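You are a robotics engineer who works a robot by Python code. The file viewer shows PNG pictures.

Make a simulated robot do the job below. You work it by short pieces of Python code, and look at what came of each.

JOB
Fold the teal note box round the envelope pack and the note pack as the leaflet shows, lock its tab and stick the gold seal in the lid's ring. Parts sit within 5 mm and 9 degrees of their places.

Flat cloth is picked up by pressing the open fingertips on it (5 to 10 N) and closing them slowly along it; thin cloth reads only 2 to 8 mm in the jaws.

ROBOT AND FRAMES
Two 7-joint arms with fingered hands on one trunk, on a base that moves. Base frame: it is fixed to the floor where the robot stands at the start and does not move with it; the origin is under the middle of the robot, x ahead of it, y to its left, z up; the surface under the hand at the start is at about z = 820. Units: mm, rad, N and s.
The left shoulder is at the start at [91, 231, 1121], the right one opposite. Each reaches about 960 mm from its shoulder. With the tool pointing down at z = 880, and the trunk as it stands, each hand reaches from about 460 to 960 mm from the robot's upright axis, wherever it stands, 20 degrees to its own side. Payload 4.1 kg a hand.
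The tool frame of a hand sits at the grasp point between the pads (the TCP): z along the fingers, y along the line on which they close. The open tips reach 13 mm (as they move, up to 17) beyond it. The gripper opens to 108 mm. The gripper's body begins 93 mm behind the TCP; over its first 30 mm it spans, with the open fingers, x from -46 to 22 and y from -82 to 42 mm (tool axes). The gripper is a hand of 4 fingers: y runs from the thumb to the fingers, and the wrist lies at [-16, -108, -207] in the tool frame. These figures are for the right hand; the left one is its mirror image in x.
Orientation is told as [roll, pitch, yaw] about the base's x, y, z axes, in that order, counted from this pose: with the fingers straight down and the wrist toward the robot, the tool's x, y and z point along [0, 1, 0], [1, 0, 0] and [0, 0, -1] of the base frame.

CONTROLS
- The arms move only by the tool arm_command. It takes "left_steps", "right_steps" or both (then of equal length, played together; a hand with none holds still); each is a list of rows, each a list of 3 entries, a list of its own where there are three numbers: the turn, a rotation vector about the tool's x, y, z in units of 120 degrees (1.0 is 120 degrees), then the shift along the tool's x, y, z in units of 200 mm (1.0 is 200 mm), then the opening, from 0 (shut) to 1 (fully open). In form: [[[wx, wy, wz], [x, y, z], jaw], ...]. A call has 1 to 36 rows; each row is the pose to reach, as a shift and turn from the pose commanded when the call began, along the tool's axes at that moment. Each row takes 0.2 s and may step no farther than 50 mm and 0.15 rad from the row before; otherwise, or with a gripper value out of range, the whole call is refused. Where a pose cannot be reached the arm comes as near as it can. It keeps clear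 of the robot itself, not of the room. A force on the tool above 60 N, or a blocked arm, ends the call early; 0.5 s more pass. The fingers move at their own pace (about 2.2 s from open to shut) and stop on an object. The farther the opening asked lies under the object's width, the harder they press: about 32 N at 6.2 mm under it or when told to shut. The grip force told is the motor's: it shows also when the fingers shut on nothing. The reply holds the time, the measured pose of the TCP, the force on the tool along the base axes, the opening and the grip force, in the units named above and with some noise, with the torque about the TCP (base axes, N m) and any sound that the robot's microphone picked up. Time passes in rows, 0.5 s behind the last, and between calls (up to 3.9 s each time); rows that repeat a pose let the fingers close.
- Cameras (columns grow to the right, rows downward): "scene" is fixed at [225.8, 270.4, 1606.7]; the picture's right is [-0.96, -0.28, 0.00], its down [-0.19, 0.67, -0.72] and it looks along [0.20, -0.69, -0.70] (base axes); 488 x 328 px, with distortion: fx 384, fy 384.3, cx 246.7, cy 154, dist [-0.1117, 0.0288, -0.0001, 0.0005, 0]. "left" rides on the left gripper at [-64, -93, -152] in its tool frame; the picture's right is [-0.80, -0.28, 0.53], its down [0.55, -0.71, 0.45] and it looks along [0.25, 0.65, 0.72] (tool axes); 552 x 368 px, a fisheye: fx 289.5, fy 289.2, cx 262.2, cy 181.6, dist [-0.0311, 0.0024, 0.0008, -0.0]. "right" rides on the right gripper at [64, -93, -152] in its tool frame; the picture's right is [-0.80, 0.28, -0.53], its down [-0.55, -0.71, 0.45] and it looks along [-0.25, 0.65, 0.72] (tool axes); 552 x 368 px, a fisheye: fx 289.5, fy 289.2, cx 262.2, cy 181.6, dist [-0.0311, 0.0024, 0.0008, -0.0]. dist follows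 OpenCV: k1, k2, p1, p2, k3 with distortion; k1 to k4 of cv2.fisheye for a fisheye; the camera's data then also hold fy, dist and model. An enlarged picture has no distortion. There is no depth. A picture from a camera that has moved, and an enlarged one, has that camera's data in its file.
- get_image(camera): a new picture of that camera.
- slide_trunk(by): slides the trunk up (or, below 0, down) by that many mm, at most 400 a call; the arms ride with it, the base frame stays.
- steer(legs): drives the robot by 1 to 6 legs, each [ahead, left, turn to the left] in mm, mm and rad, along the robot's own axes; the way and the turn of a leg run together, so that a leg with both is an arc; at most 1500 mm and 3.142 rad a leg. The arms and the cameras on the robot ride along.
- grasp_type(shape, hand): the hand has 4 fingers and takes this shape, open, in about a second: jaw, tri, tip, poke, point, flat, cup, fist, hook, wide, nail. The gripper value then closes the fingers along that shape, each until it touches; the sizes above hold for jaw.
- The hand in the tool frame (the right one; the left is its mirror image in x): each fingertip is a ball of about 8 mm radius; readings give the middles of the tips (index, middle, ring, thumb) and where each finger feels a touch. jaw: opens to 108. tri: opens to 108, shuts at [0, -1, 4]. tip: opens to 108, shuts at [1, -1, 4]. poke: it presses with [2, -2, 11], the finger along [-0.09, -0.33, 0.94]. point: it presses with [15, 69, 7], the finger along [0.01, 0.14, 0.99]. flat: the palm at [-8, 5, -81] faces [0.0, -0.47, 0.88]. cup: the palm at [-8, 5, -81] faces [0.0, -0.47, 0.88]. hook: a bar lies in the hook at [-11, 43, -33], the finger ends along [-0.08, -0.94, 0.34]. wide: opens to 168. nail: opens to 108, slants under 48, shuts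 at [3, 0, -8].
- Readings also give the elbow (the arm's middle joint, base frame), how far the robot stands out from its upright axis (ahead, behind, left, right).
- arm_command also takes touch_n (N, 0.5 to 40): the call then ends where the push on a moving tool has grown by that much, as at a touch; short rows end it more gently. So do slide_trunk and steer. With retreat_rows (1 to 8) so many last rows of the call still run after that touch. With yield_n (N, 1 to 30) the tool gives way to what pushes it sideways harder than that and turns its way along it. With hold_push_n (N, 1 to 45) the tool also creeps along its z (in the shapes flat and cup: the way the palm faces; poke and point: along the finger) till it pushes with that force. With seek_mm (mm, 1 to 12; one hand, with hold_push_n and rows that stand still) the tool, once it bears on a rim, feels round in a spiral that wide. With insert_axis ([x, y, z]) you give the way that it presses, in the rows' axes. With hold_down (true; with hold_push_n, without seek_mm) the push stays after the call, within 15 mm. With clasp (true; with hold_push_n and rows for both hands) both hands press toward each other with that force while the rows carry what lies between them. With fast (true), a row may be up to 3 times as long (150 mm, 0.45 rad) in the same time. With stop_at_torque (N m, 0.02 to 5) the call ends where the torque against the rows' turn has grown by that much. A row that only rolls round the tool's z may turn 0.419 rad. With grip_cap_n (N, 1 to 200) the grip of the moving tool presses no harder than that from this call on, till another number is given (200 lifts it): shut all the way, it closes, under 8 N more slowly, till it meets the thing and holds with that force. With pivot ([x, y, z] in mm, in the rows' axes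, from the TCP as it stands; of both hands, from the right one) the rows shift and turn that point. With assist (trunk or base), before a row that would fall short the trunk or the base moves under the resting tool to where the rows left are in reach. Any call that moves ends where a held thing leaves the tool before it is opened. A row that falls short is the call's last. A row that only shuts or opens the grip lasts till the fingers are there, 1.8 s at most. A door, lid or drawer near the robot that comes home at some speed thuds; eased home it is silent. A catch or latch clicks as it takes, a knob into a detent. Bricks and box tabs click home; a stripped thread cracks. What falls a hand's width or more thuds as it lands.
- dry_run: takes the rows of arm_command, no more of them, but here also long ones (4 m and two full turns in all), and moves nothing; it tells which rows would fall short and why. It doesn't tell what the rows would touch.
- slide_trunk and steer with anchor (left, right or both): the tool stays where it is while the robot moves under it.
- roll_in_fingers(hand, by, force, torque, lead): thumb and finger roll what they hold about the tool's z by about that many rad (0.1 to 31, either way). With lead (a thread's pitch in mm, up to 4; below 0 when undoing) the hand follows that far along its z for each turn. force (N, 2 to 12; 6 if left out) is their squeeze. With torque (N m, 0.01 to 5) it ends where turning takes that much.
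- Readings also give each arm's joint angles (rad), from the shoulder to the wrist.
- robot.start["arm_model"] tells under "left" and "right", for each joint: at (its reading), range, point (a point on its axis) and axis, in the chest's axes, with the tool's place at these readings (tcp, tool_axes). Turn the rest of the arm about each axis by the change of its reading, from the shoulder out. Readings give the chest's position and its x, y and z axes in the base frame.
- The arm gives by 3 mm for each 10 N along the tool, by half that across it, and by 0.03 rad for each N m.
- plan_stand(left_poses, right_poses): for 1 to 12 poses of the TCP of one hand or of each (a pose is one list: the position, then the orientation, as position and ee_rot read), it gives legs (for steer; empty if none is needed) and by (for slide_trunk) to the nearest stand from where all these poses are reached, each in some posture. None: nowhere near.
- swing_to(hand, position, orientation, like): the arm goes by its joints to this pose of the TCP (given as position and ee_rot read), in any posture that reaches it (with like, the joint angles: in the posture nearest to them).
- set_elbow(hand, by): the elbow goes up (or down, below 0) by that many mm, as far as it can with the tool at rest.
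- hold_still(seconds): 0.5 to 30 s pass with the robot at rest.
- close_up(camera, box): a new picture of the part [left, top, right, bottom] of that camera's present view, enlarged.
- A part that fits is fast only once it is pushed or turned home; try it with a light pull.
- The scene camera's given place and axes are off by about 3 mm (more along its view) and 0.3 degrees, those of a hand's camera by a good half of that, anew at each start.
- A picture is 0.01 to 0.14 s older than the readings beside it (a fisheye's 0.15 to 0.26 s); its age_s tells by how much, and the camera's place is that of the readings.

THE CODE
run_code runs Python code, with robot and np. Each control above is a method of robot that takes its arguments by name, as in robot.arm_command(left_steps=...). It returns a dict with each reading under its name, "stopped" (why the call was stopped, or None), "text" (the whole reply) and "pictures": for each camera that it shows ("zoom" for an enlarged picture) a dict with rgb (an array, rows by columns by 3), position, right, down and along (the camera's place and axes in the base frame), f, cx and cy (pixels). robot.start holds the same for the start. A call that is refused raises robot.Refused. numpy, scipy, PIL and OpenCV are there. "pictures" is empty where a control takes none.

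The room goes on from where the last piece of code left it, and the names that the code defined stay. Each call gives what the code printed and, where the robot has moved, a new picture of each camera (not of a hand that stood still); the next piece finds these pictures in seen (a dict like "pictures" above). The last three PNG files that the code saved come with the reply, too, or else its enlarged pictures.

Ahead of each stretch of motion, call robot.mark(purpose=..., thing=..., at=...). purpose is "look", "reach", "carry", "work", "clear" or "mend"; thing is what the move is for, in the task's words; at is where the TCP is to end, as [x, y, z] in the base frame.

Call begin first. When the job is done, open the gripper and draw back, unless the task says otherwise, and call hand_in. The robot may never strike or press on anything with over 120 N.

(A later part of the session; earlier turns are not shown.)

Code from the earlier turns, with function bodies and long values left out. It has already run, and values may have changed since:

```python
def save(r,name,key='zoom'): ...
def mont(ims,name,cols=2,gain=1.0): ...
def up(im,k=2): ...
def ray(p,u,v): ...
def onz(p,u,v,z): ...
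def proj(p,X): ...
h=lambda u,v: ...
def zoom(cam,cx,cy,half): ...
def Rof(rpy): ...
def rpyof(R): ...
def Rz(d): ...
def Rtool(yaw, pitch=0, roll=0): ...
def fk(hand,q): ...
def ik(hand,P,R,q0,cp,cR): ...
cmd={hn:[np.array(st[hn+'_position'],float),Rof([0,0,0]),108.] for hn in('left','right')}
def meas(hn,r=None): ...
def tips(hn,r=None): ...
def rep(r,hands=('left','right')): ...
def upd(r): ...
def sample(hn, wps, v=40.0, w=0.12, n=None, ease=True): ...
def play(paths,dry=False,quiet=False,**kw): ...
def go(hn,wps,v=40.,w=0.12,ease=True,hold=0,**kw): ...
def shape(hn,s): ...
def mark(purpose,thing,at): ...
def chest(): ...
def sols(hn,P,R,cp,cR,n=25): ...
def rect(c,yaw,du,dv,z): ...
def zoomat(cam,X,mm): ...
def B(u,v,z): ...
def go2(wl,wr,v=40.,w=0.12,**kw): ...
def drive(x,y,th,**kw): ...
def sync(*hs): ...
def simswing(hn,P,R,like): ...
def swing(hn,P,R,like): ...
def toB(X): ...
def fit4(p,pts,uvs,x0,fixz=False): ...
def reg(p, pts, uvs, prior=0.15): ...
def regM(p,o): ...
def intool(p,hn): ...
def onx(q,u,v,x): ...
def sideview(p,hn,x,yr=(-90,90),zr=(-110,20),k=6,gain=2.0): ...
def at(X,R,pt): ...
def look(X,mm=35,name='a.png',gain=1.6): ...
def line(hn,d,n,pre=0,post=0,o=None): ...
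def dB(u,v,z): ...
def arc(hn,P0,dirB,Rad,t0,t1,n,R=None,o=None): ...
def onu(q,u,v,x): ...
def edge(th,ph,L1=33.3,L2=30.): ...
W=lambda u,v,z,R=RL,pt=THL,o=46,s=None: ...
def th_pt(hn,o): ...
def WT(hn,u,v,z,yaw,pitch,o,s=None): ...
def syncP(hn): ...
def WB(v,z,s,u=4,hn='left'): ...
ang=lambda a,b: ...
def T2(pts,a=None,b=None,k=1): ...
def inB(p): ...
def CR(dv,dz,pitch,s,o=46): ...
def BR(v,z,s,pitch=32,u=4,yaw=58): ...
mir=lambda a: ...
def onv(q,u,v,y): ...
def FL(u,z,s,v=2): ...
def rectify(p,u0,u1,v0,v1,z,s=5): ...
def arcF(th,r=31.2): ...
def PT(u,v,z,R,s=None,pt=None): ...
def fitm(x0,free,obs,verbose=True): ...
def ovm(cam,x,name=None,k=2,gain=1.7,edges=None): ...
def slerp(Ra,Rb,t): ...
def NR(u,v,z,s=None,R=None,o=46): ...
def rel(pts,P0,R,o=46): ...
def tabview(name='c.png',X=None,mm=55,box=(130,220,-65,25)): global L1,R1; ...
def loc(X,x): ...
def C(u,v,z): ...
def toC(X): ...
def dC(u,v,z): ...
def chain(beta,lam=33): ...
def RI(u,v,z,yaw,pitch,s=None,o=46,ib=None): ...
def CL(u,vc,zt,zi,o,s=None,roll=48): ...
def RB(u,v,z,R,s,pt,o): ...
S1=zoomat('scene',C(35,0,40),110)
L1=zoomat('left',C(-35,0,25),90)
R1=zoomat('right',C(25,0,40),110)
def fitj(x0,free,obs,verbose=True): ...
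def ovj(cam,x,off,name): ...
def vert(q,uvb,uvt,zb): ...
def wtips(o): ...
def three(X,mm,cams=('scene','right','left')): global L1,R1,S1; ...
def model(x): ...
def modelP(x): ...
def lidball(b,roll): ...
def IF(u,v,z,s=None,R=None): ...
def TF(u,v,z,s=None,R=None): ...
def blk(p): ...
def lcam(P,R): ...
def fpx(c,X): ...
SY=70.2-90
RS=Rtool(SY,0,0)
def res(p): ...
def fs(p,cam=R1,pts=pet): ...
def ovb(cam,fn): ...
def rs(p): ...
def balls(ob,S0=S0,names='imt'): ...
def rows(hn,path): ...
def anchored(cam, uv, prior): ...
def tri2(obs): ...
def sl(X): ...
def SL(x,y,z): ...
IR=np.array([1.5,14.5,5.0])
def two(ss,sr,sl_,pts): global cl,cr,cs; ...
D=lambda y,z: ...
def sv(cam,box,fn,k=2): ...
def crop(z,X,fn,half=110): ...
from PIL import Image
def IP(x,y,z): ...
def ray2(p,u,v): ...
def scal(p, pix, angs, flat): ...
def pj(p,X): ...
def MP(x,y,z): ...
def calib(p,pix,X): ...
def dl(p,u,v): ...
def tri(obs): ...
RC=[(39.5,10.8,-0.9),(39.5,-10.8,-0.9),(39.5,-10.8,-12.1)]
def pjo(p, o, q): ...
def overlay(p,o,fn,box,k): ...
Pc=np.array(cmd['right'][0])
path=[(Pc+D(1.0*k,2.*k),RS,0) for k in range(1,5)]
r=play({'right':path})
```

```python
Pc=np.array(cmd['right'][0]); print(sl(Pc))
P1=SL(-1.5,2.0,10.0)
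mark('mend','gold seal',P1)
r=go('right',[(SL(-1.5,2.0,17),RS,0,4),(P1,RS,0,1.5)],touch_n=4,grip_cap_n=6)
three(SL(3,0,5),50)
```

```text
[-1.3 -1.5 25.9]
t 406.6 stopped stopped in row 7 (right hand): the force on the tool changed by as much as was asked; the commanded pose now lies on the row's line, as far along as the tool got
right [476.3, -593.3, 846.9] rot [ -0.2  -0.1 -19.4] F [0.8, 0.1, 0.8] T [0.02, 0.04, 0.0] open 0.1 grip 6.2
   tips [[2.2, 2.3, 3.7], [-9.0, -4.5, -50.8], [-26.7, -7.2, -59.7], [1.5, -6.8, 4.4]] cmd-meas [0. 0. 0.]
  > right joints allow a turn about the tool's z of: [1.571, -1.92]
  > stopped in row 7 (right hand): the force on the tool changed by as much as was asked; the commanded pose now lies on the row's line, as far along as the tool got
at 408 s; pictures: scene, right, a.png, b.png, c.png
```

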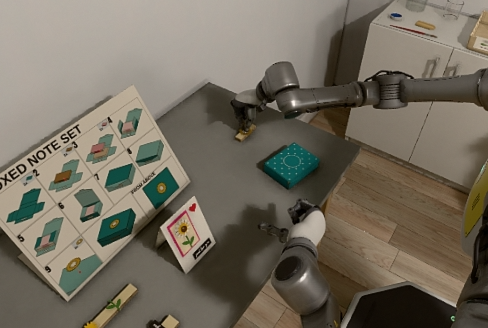

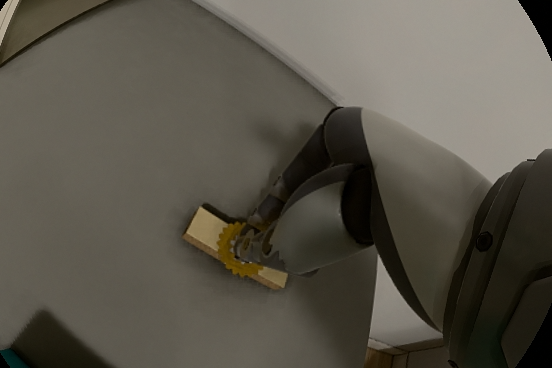

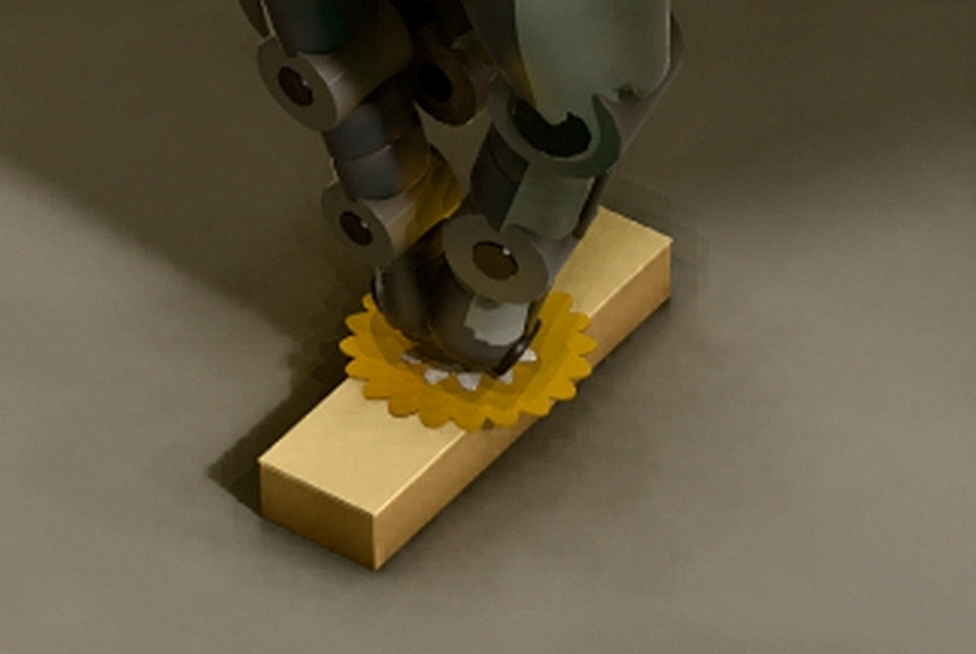

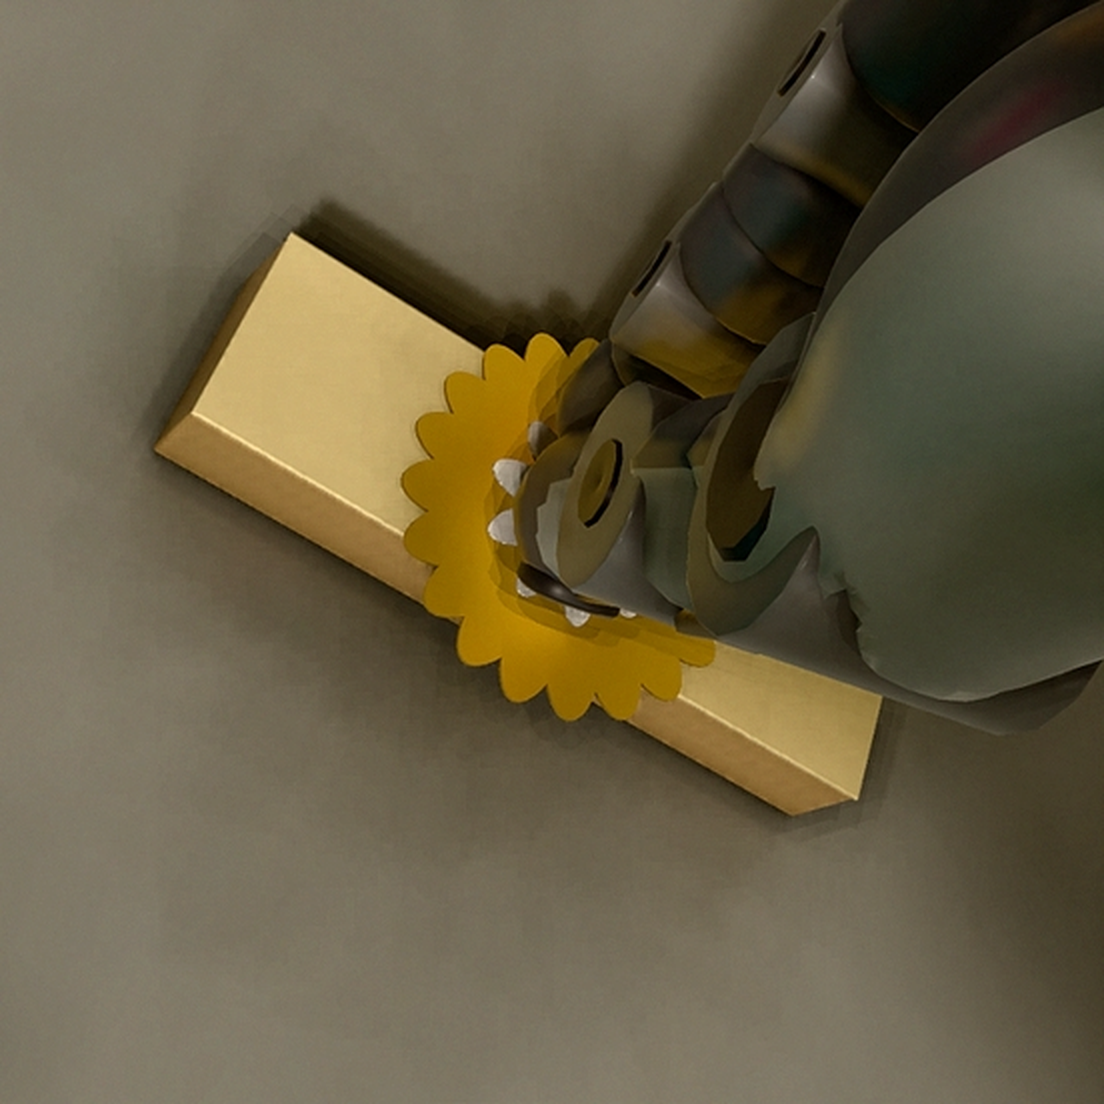

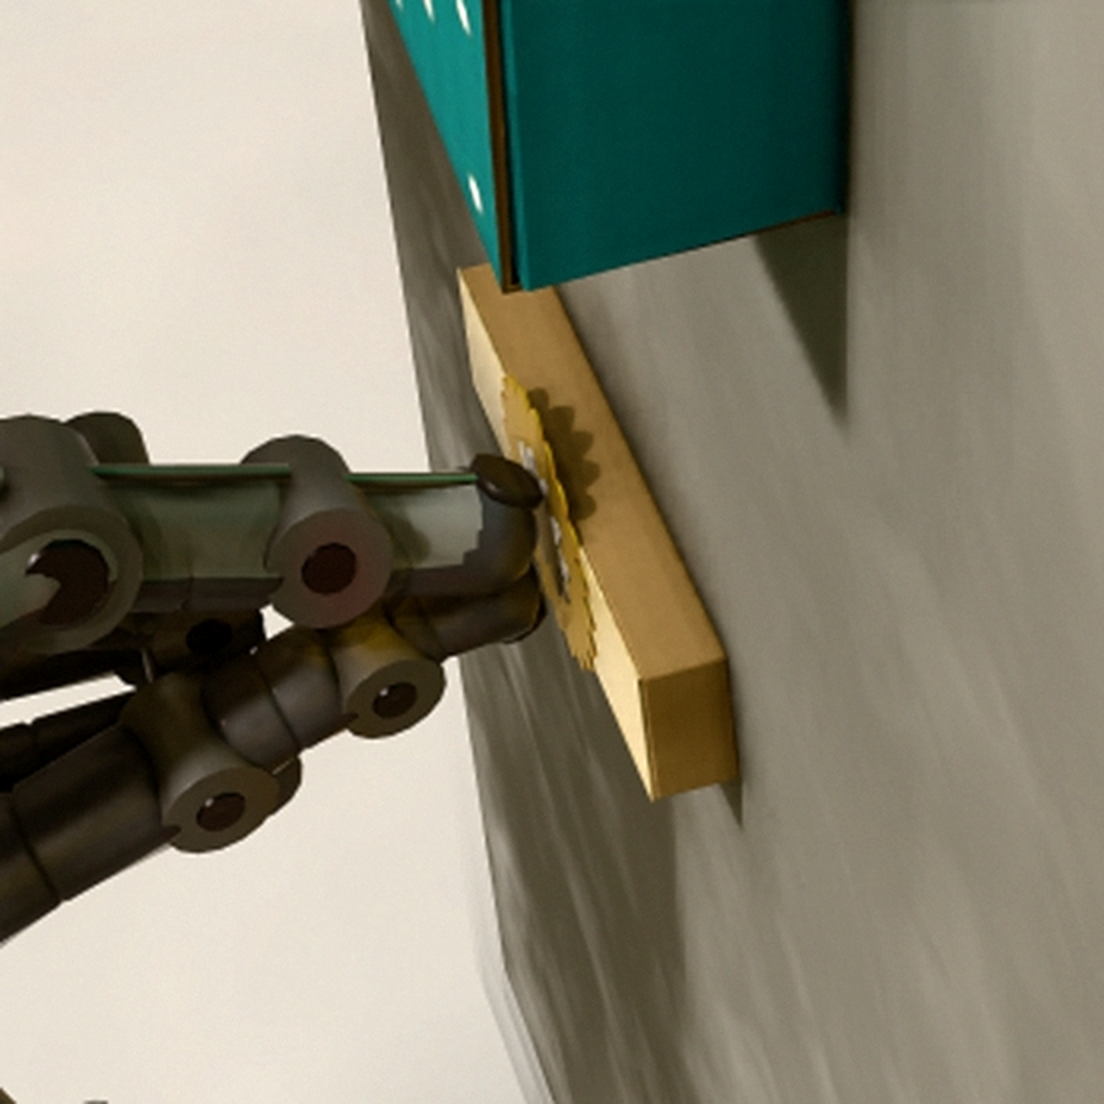

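```python
Pc=np.array(cmd['right'][0]); ex=SL(1,0,0)-SL(0,0,0)
path=[(Pc+np.array([0,0,-1.5]),RS,0),(Pc+np.array([0,0,-2.8]),RS,0)]+[(Pc+np.array([0,0,-2.8])+ex*2*k,RS,0) for k in (1,2,3)]
mark('mend','gold seal',path[-1][0])
r=play({'right':path})
three(SL(3,0,5),50)
```

```text
t 409.9 stopped None
right [476.1, -590.7, 845.9] rot [ -0.2  -0.2 -19.5] F [-1.3, -2.3, 8.4] T [0.03, 0.12, 0.02] open 0.1 grip 5.6
   tips [[1.9, 3.6, 4.2], [-8.3, -3.8, -54.5], [-26.5, -7.3, -62.3], [1.0, -5.4, 4.1]] cmd-meas [ 2.2  3.  -1.8]
  > right_touch: [-, -, -, [3.9, -8.8, 11.0]]
  > right joints allow a turn about the tool's z of: [1.571, -1.92]
at 412 s; pictures: scene, right, a.png, b.png, c.png
```

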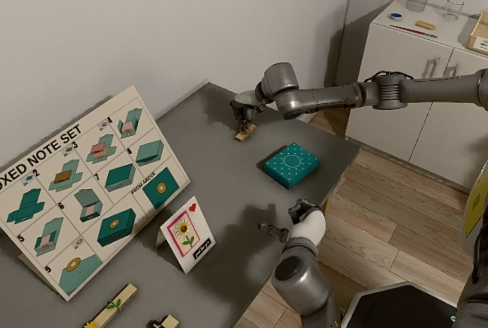

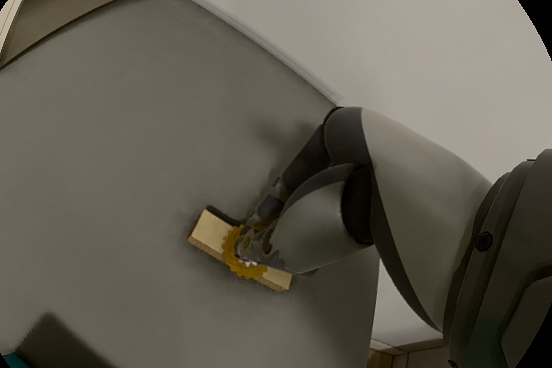

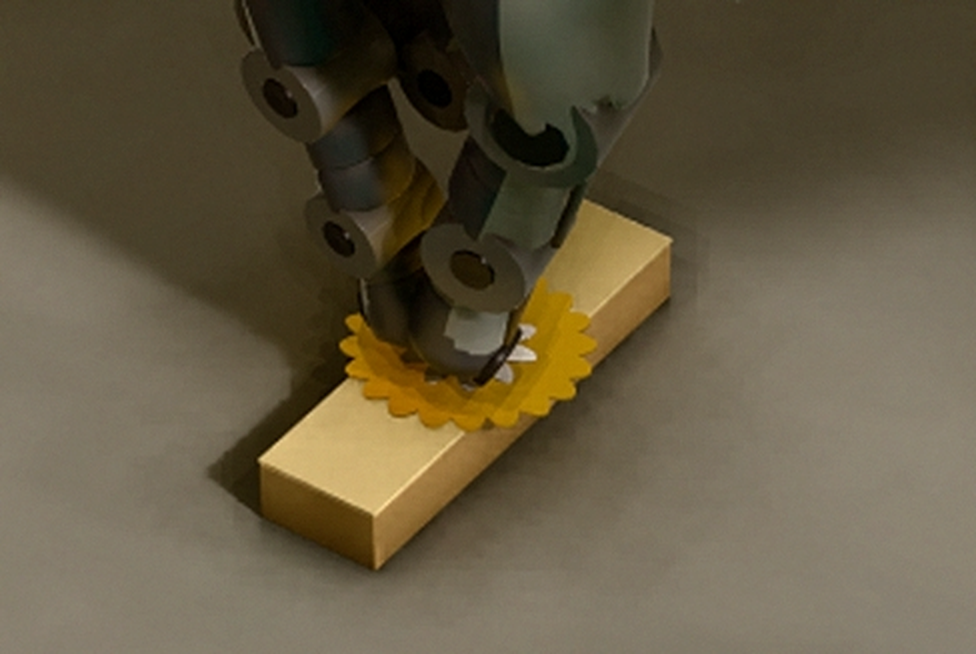

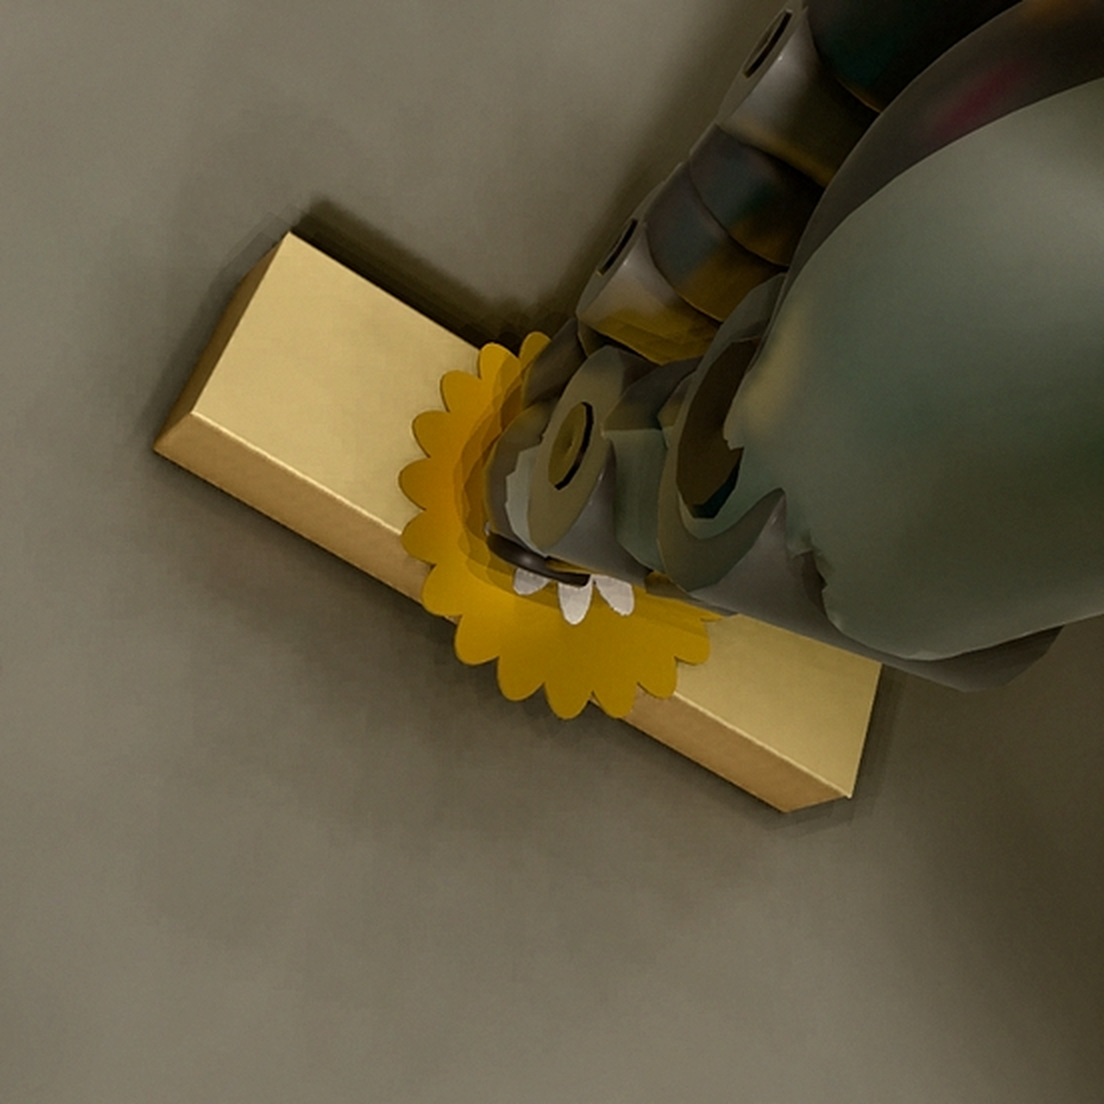

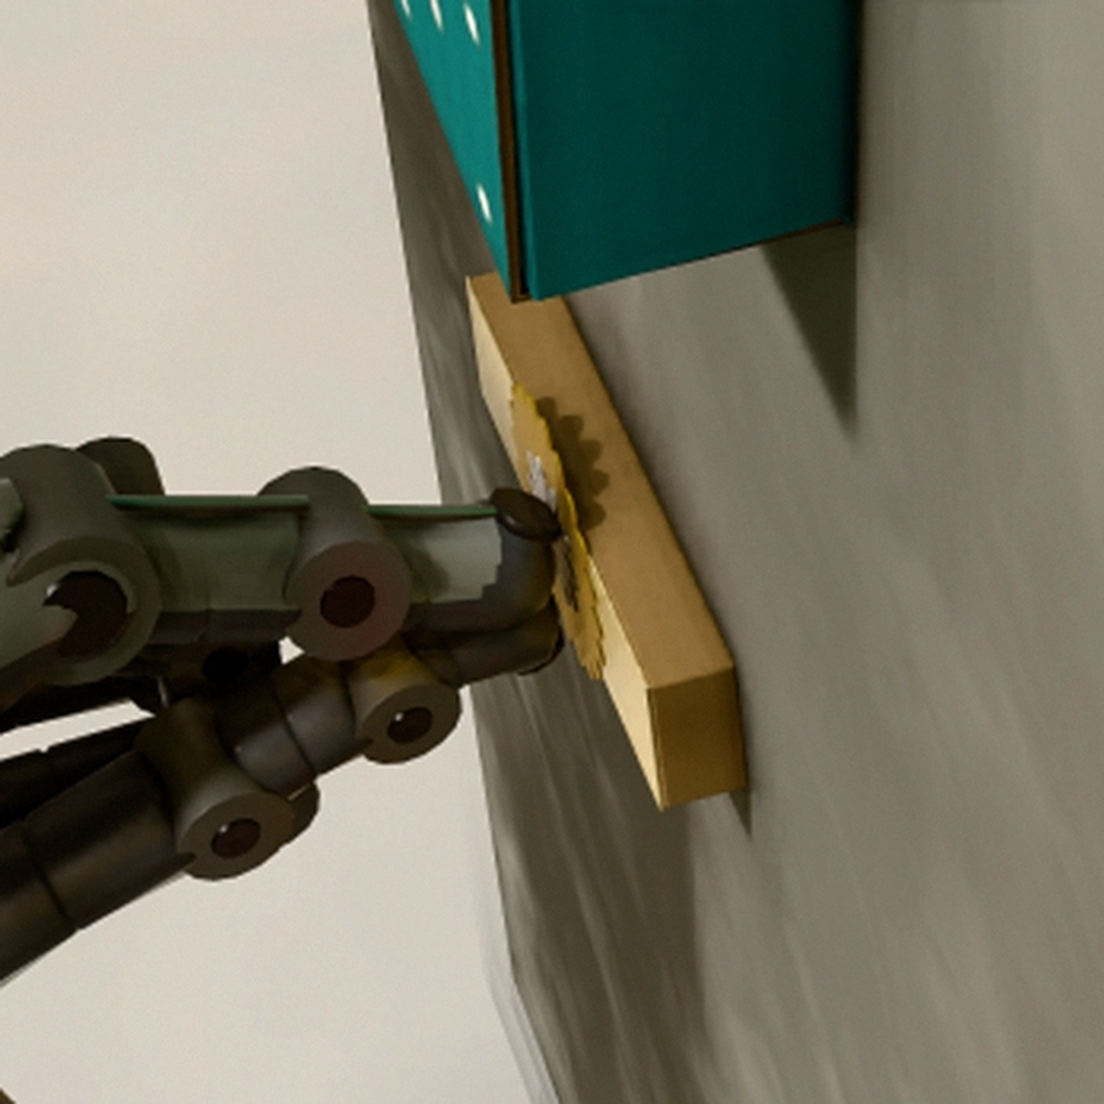

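```python
st=robot.start['pictures']
for k,fn in (('scene','a.png'),('left','b.png'),('right','c.png')):
    im=st[k]['rgb']; Image.fromarray(im).resize((im.shape[1]*2,im.shape[0]*2),Image.LANCZOS).save(fn)
print(robot.start['text'][:1500])
```

```text
time_s: 0.0
left_position: [645.7, -120.6, 1071.6]
left_ee_rot: [0.003, 0.003, -0.001]
left_ft_force: [0.3, 0.3, -0.1]
left_torque: [0.0, -0.01, 0.01]
left_opening: 107.4
left_grip_force: 0.0
left_shape: jaw
left_fingertips: [[-9.5, 60.7, 3.9], [9.3, 61.5, 3.9], [27.6, 61.2, 0.2], [6.5, -60.7, 2.0]]
left_joint angles: [1.911, 0.457, -1.272, 1.264, -1.836, 1.487, -1.922]
left_elbow: [446.3, 217.4, 1260.8]
right_position: [361.2, -555.6, 1105.7]
right_ee_rot: [0.001, 0.002, 0.0]
right_ft_force: [0.3, -1.1, -0.1]
right_torque: [0.01, 0.01, 0.0]
right_opening: 107.7
right_grip_force: 0.1
right_shape: jaw
right_fingertips: [[9.2, 60.8, 4.1], [-9.7, 61.2, 3.8], [-27.8, 62.2, 0.5], [-7.1, -60.6, 2.3]]
right_joint angles: [-0.33, 1.395, 1.182, 2.22, 1.681, -1.77, 0.445]
right_elbow: [24.8, -618.6, 1057.5]
trunk travel left (down, up): [-600.0, 340.0]
robot x, y, heading: [1.0, -0.6, -0.007]
stands out: [728.0, 289.0, 307.0, 690.0]
chest position: [3.4, -2.5, 1093.4]
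chest axes: [[1.0, 0.0, -0.0031], [0.0, 1.0, 0.0025], [0.0031, -0.0025, 1.0]]
at 412 s; pictures: a.png, b.png, c.png
```

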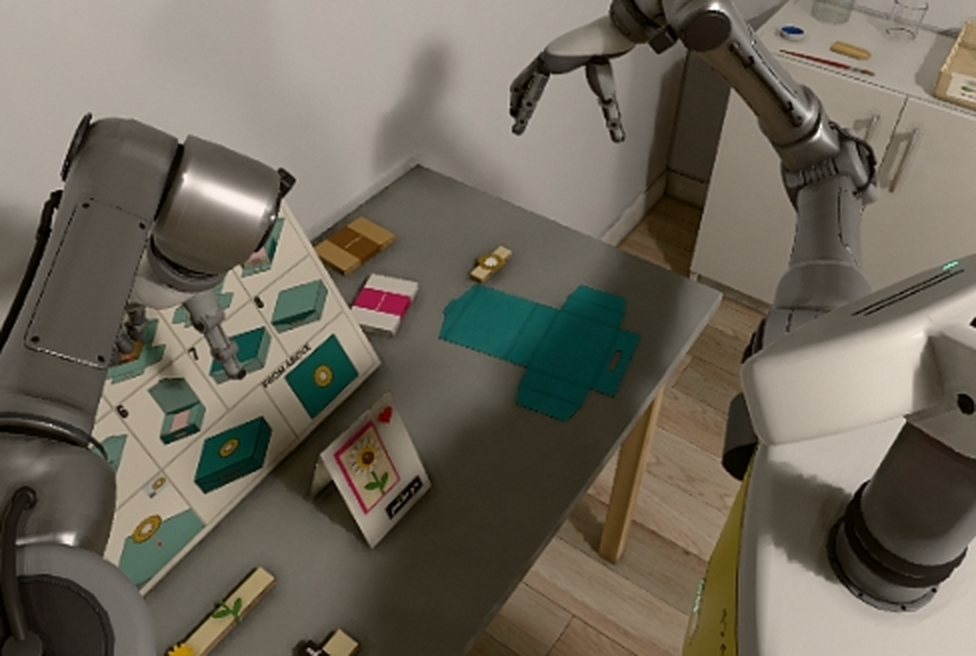

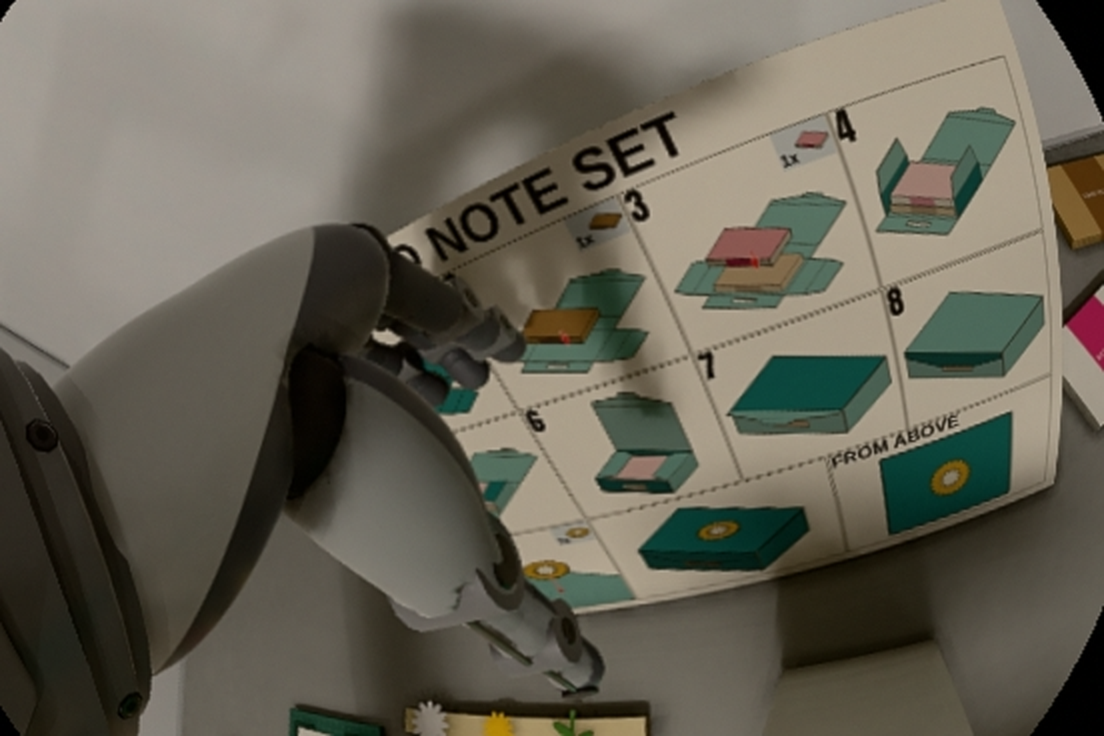

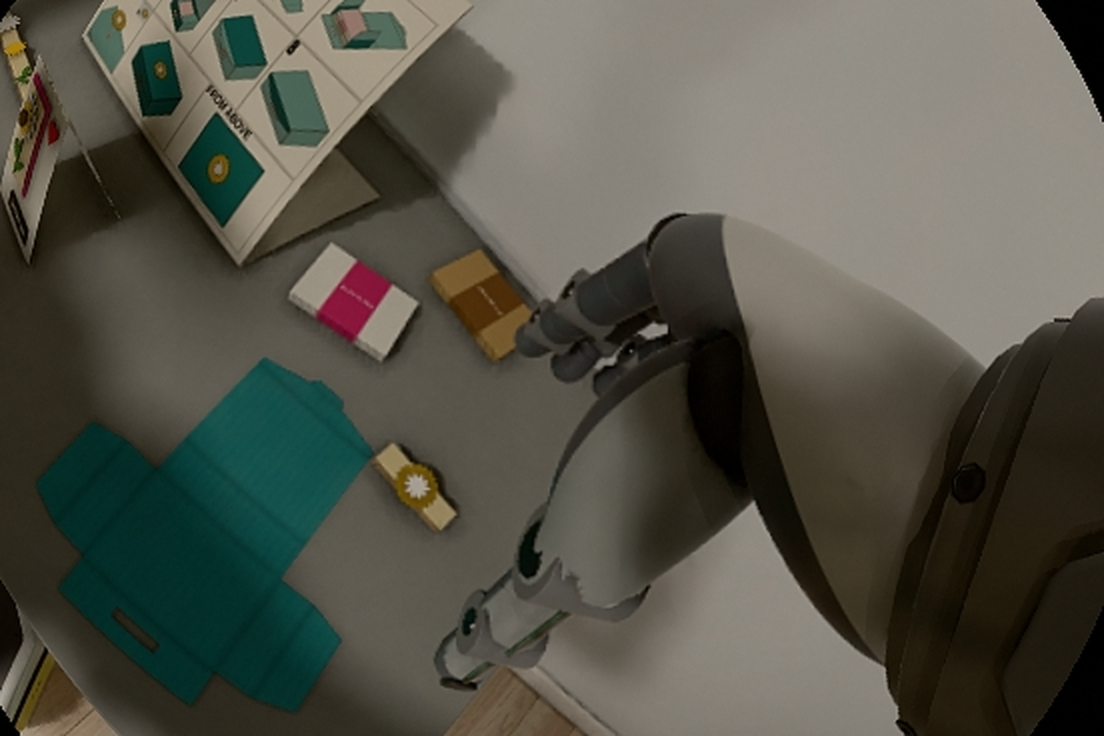

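```python
oS=calib(S1,[(259,460),(374,515),(375,571)],RC)
oR=calib(R1,[(289,232),(192,411),(153,449)],RC)
prs={'54':((339,345),(535,332)),'36':((346,372),(485,343)),'18':((364,397),(445,374)),'0':((393,416),(413,420)),'-18':((428,427),(398,479)),'-36':((470,431),(401,544)),'-54':((511,426),(424,606)),'-72':((546,415),(464,661)),'-90':((574,399),(512,700))}
for k,(a,b) in prs.items():
    X,e=tri([(oS,dl(S1,*a)),(oR,dl(R1,*b))]); print(k,np.round(X,1),round(e,2),'r',round(np.hypot(X[0],X[1]),1),'ang',round(np.degrees(np.arctan2(X[1],X[0])),1))
```

```text
54 [11.9 16.1 -0. ] 0.17 r 20.0 ang 53.6
36 [16.5 11.4  0.2] 0.04 r 20.1 ang 34.7
18 [18.9  6.3 -0.5] 0.0 r 19.9 ang 18.5
0 [20.  -0.1 -0.3] 0.01 r 20.0 ang -0.2
-18 [19.  -6.1 -0.3] 0.19 r 19.9 ang -18.0
-36 [ 16.1 -11.9  -0.1] 0.1 r 20.1 ang -36.5
-54 [ 11.7 -16.3   0.1] 0.02 r 20.0 ang -54.4
-72 [  5.6 -18.5  -0.9] 0.0 r 19.4 ang -73.3
-90 [ -0.8 -19.2  -1.8] 0.08 r 19.2 ang -92.3
at 412 s; pictures: none, as the robot has not moved
```

```python
RD=Rtool(SY+40,-28,0); RD2=Rtool(SY+40,-6,0)
Pc=np.array(cmd['right'][0])
Ph=SL(19,25,14)-RD@np.array(IR)
wps=[(Pc+np.array([0,0,10.]),RS,6,5),(Ph,RD,14,10)]
rr=go('right',wps,w=0.12,dry=True)
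```

```text
every row is in reach
right fingertips at the last pose, as now bent (base frame): [[492.0, -585.0, 852.0], [514.0, -588.0, 904.0], [522.0, -604.0, 913.0], [485.0, -588.0, 856.0]]
at 414 s; pictures: scene
```

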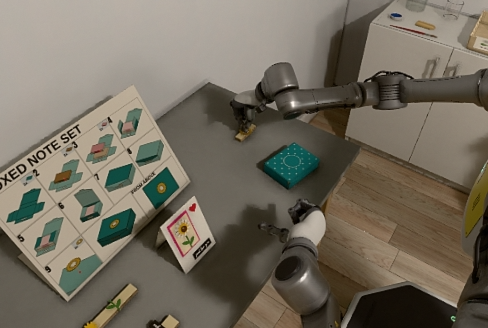

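```python
mark('mend','gold seal',Ph)
r=go('right',wps,w=0.12,hold=1,grip_cap_n=200)
three(SL(8,8,10),70)
```

```text
t 416.6 stopped None
right [492.8, -587.6, 854.7] rot [-0.2 27.9 20.6] F [-0.5, -0.4, 0.2] T [-0.06, 0.03, 0.01] open 14.2 grip 0.0
   tips [[0.7, 13.4, 3.5], [-9.1, -4.0, -50.9], [-26.4, -7.3, -60.4], [-0.6, -15.8, 3.1]] cmd-meas [0.3 1.  2.5]
  > right joints allow a turn about the tool's z of: [1.222, -0.175]
at 417 s; pictures: scene, right, a.png, b.png, c.png
```

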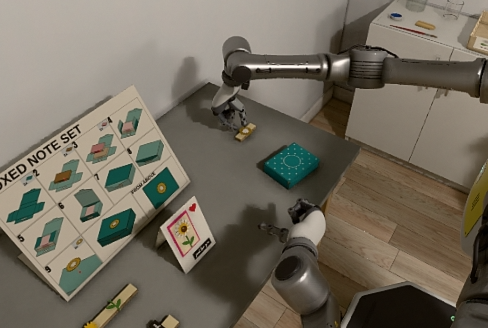

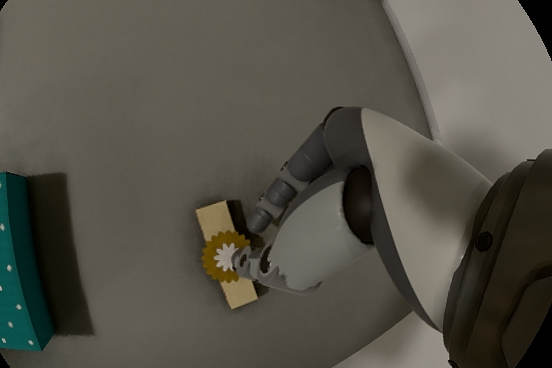

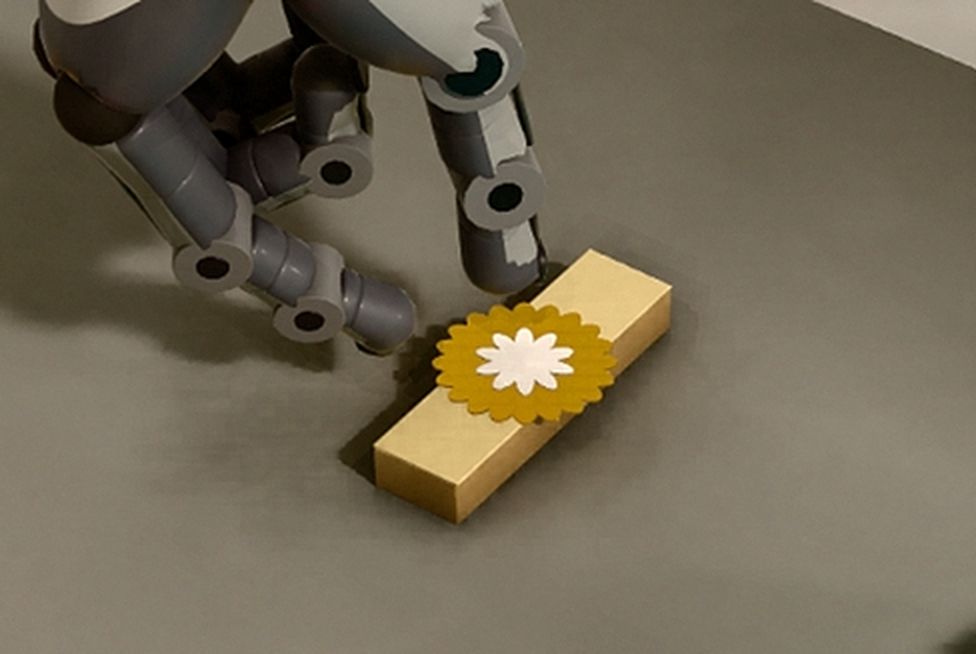

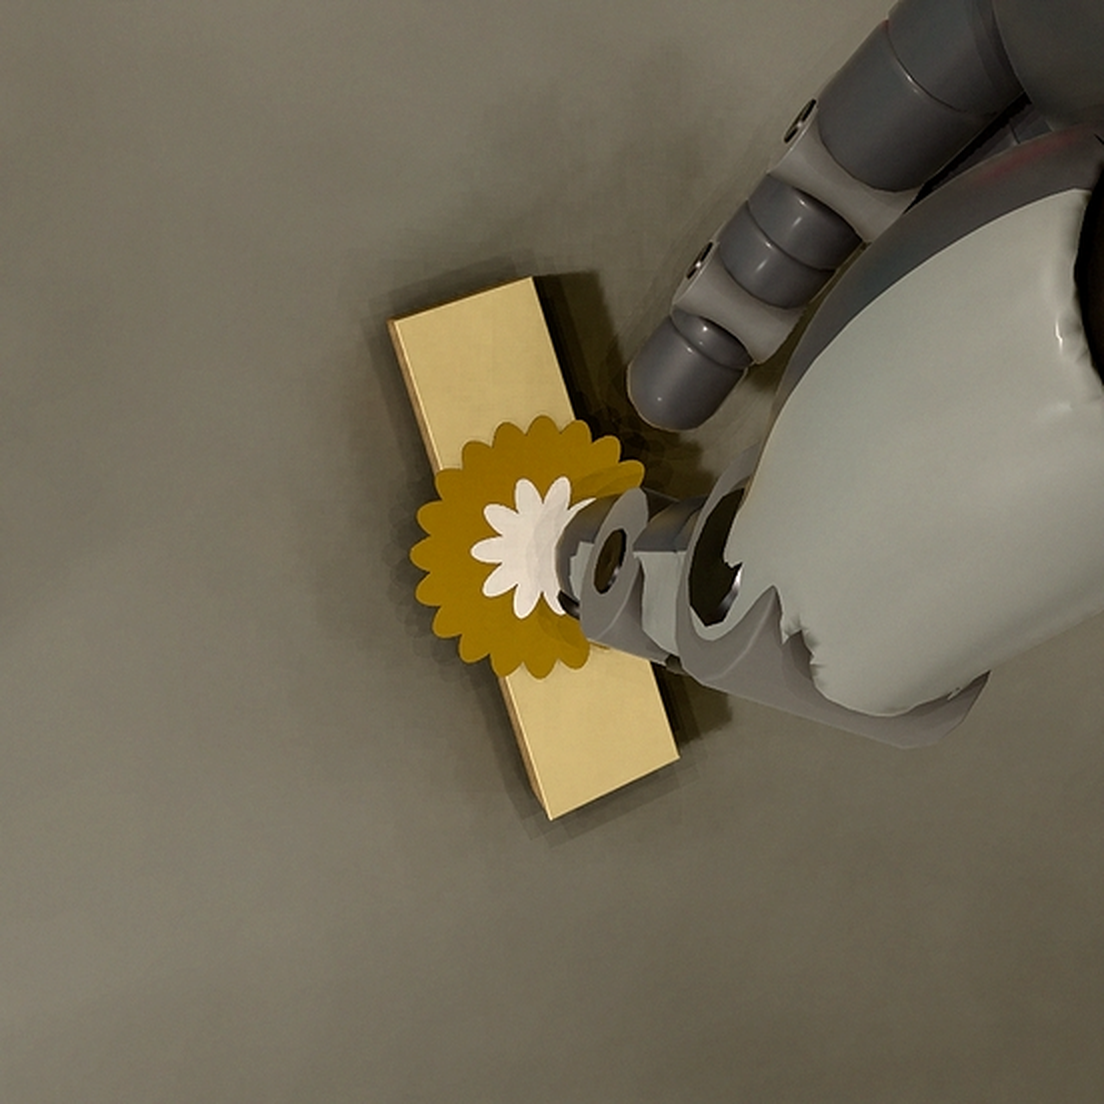

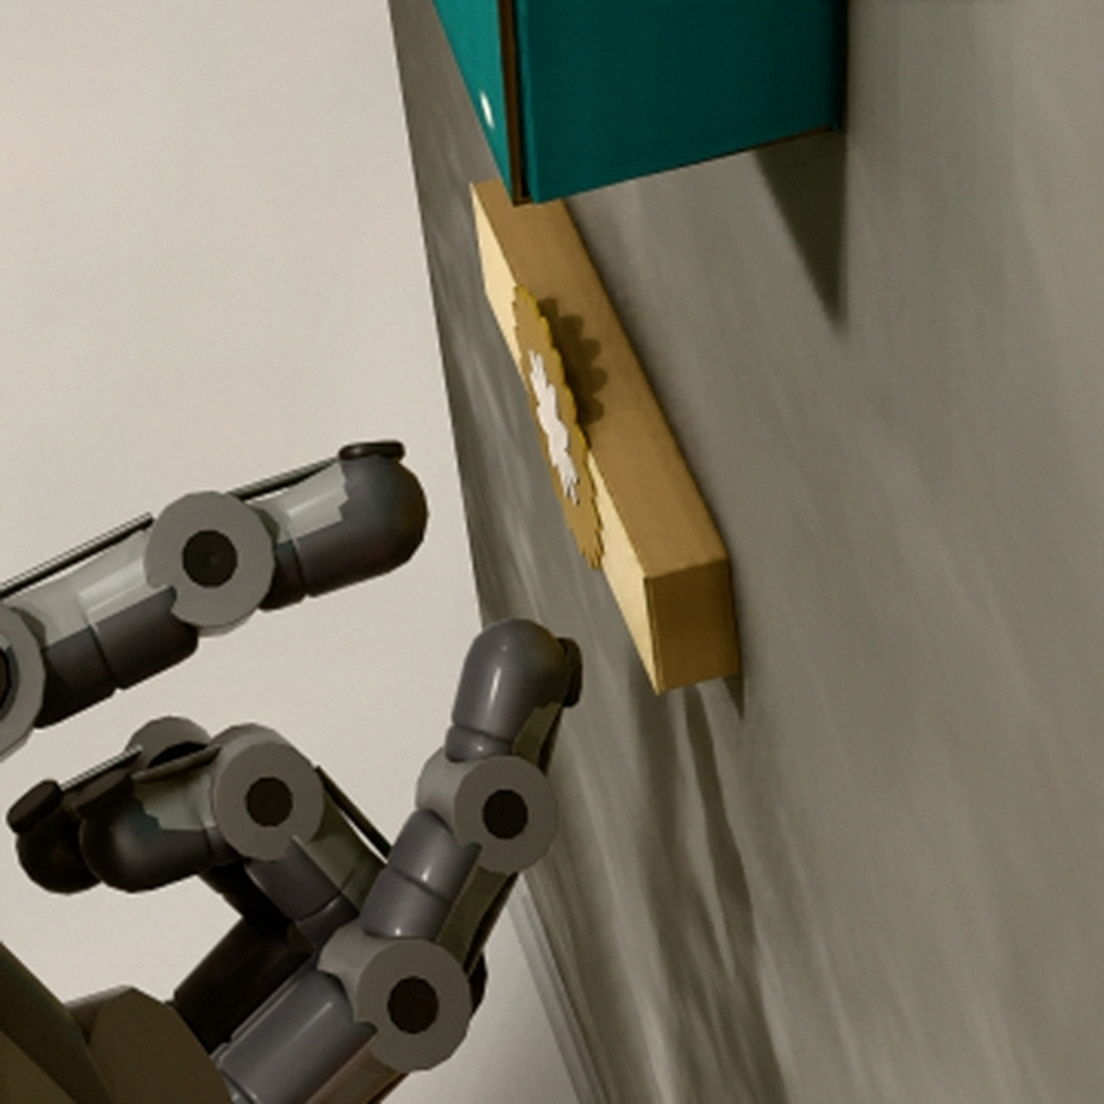

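```python
bb=two((525,361),(534,547),(554,427),{'i':((383,317),(675,388),(517,665)),'t':((501,256),(600,560),(372,512))})
Pc=np.array(cmd['right'][0]); I0=bb['i']
def IPR(x,y,z,R):
    # TCP for index centre at SL(x,y,z) with orientation R (offsets from the last triangulation)
    return Pc+(SL(x,y,z)-I0)+(RD-R)@np.array(IR)
Rm=slerp(RD,RD2,0.5)
wps=[(IPR(18,24.5,4,RD),RD,14,5),(IPR(17.5,24,-2.6,RD),RD,14,3.3),(IPR(13,20,-2.6,RD),RD,14,2.2),(IPR(12.5,19.5,0,RD),RD,14,1.5),(IPR(12,18.2,3.5,RD),RD,14,1.5)]
rr=go('right',wps,dry=True)
```

```text
i SL [17.8 24.4 13. ] err 0.27 in tool [ 1.7 13.2  4. ]
t SL [ 2.5  4.1 28.1] err 0.49 in tool [  3.2 -16.2   2.5]
every row is in reach
right fingertips at the last pose, as now bent (base frame): [[494.0, -586.0, 837.0], [506.0, -591.0, 894.0], [514.0, -608.0, 904.0], [470.0, -596.0, 852.0]]
at 417 s; pictures: scene
```

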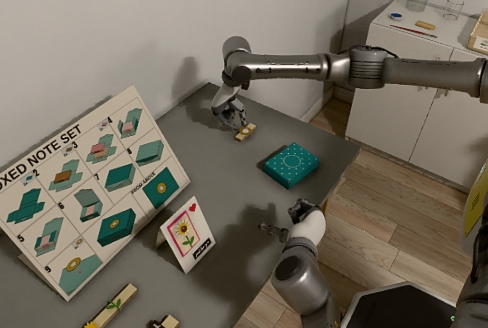

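```python
mark('reach','gold seal',wps[-1][0])
r=go('right',wps,touch_n=9)
three(SL(6,6,4),45)
```

```text
t 419.7 stopped None
right [483.8, -589.9, 848.1] rot [-0.3 27.8 20.6] F [-0.5, -0.8, -0.3] T [0.01, -0.01, 0.03] open 14.3 grip 0.1
   tips [[0.7, 13.4, 3.5], [-9.1, -4.0, -50.9], [-26.4, -7.3, -60.4], [-0.6, -15.8, 3.1]] cmd-meas [ 1.4 -0.  -0.4]
  > right joints allow a turn about the tool's z of: [1.396, -0.349]
at 420 s; pictures: scene, right, a.png, b.png, c.png
```

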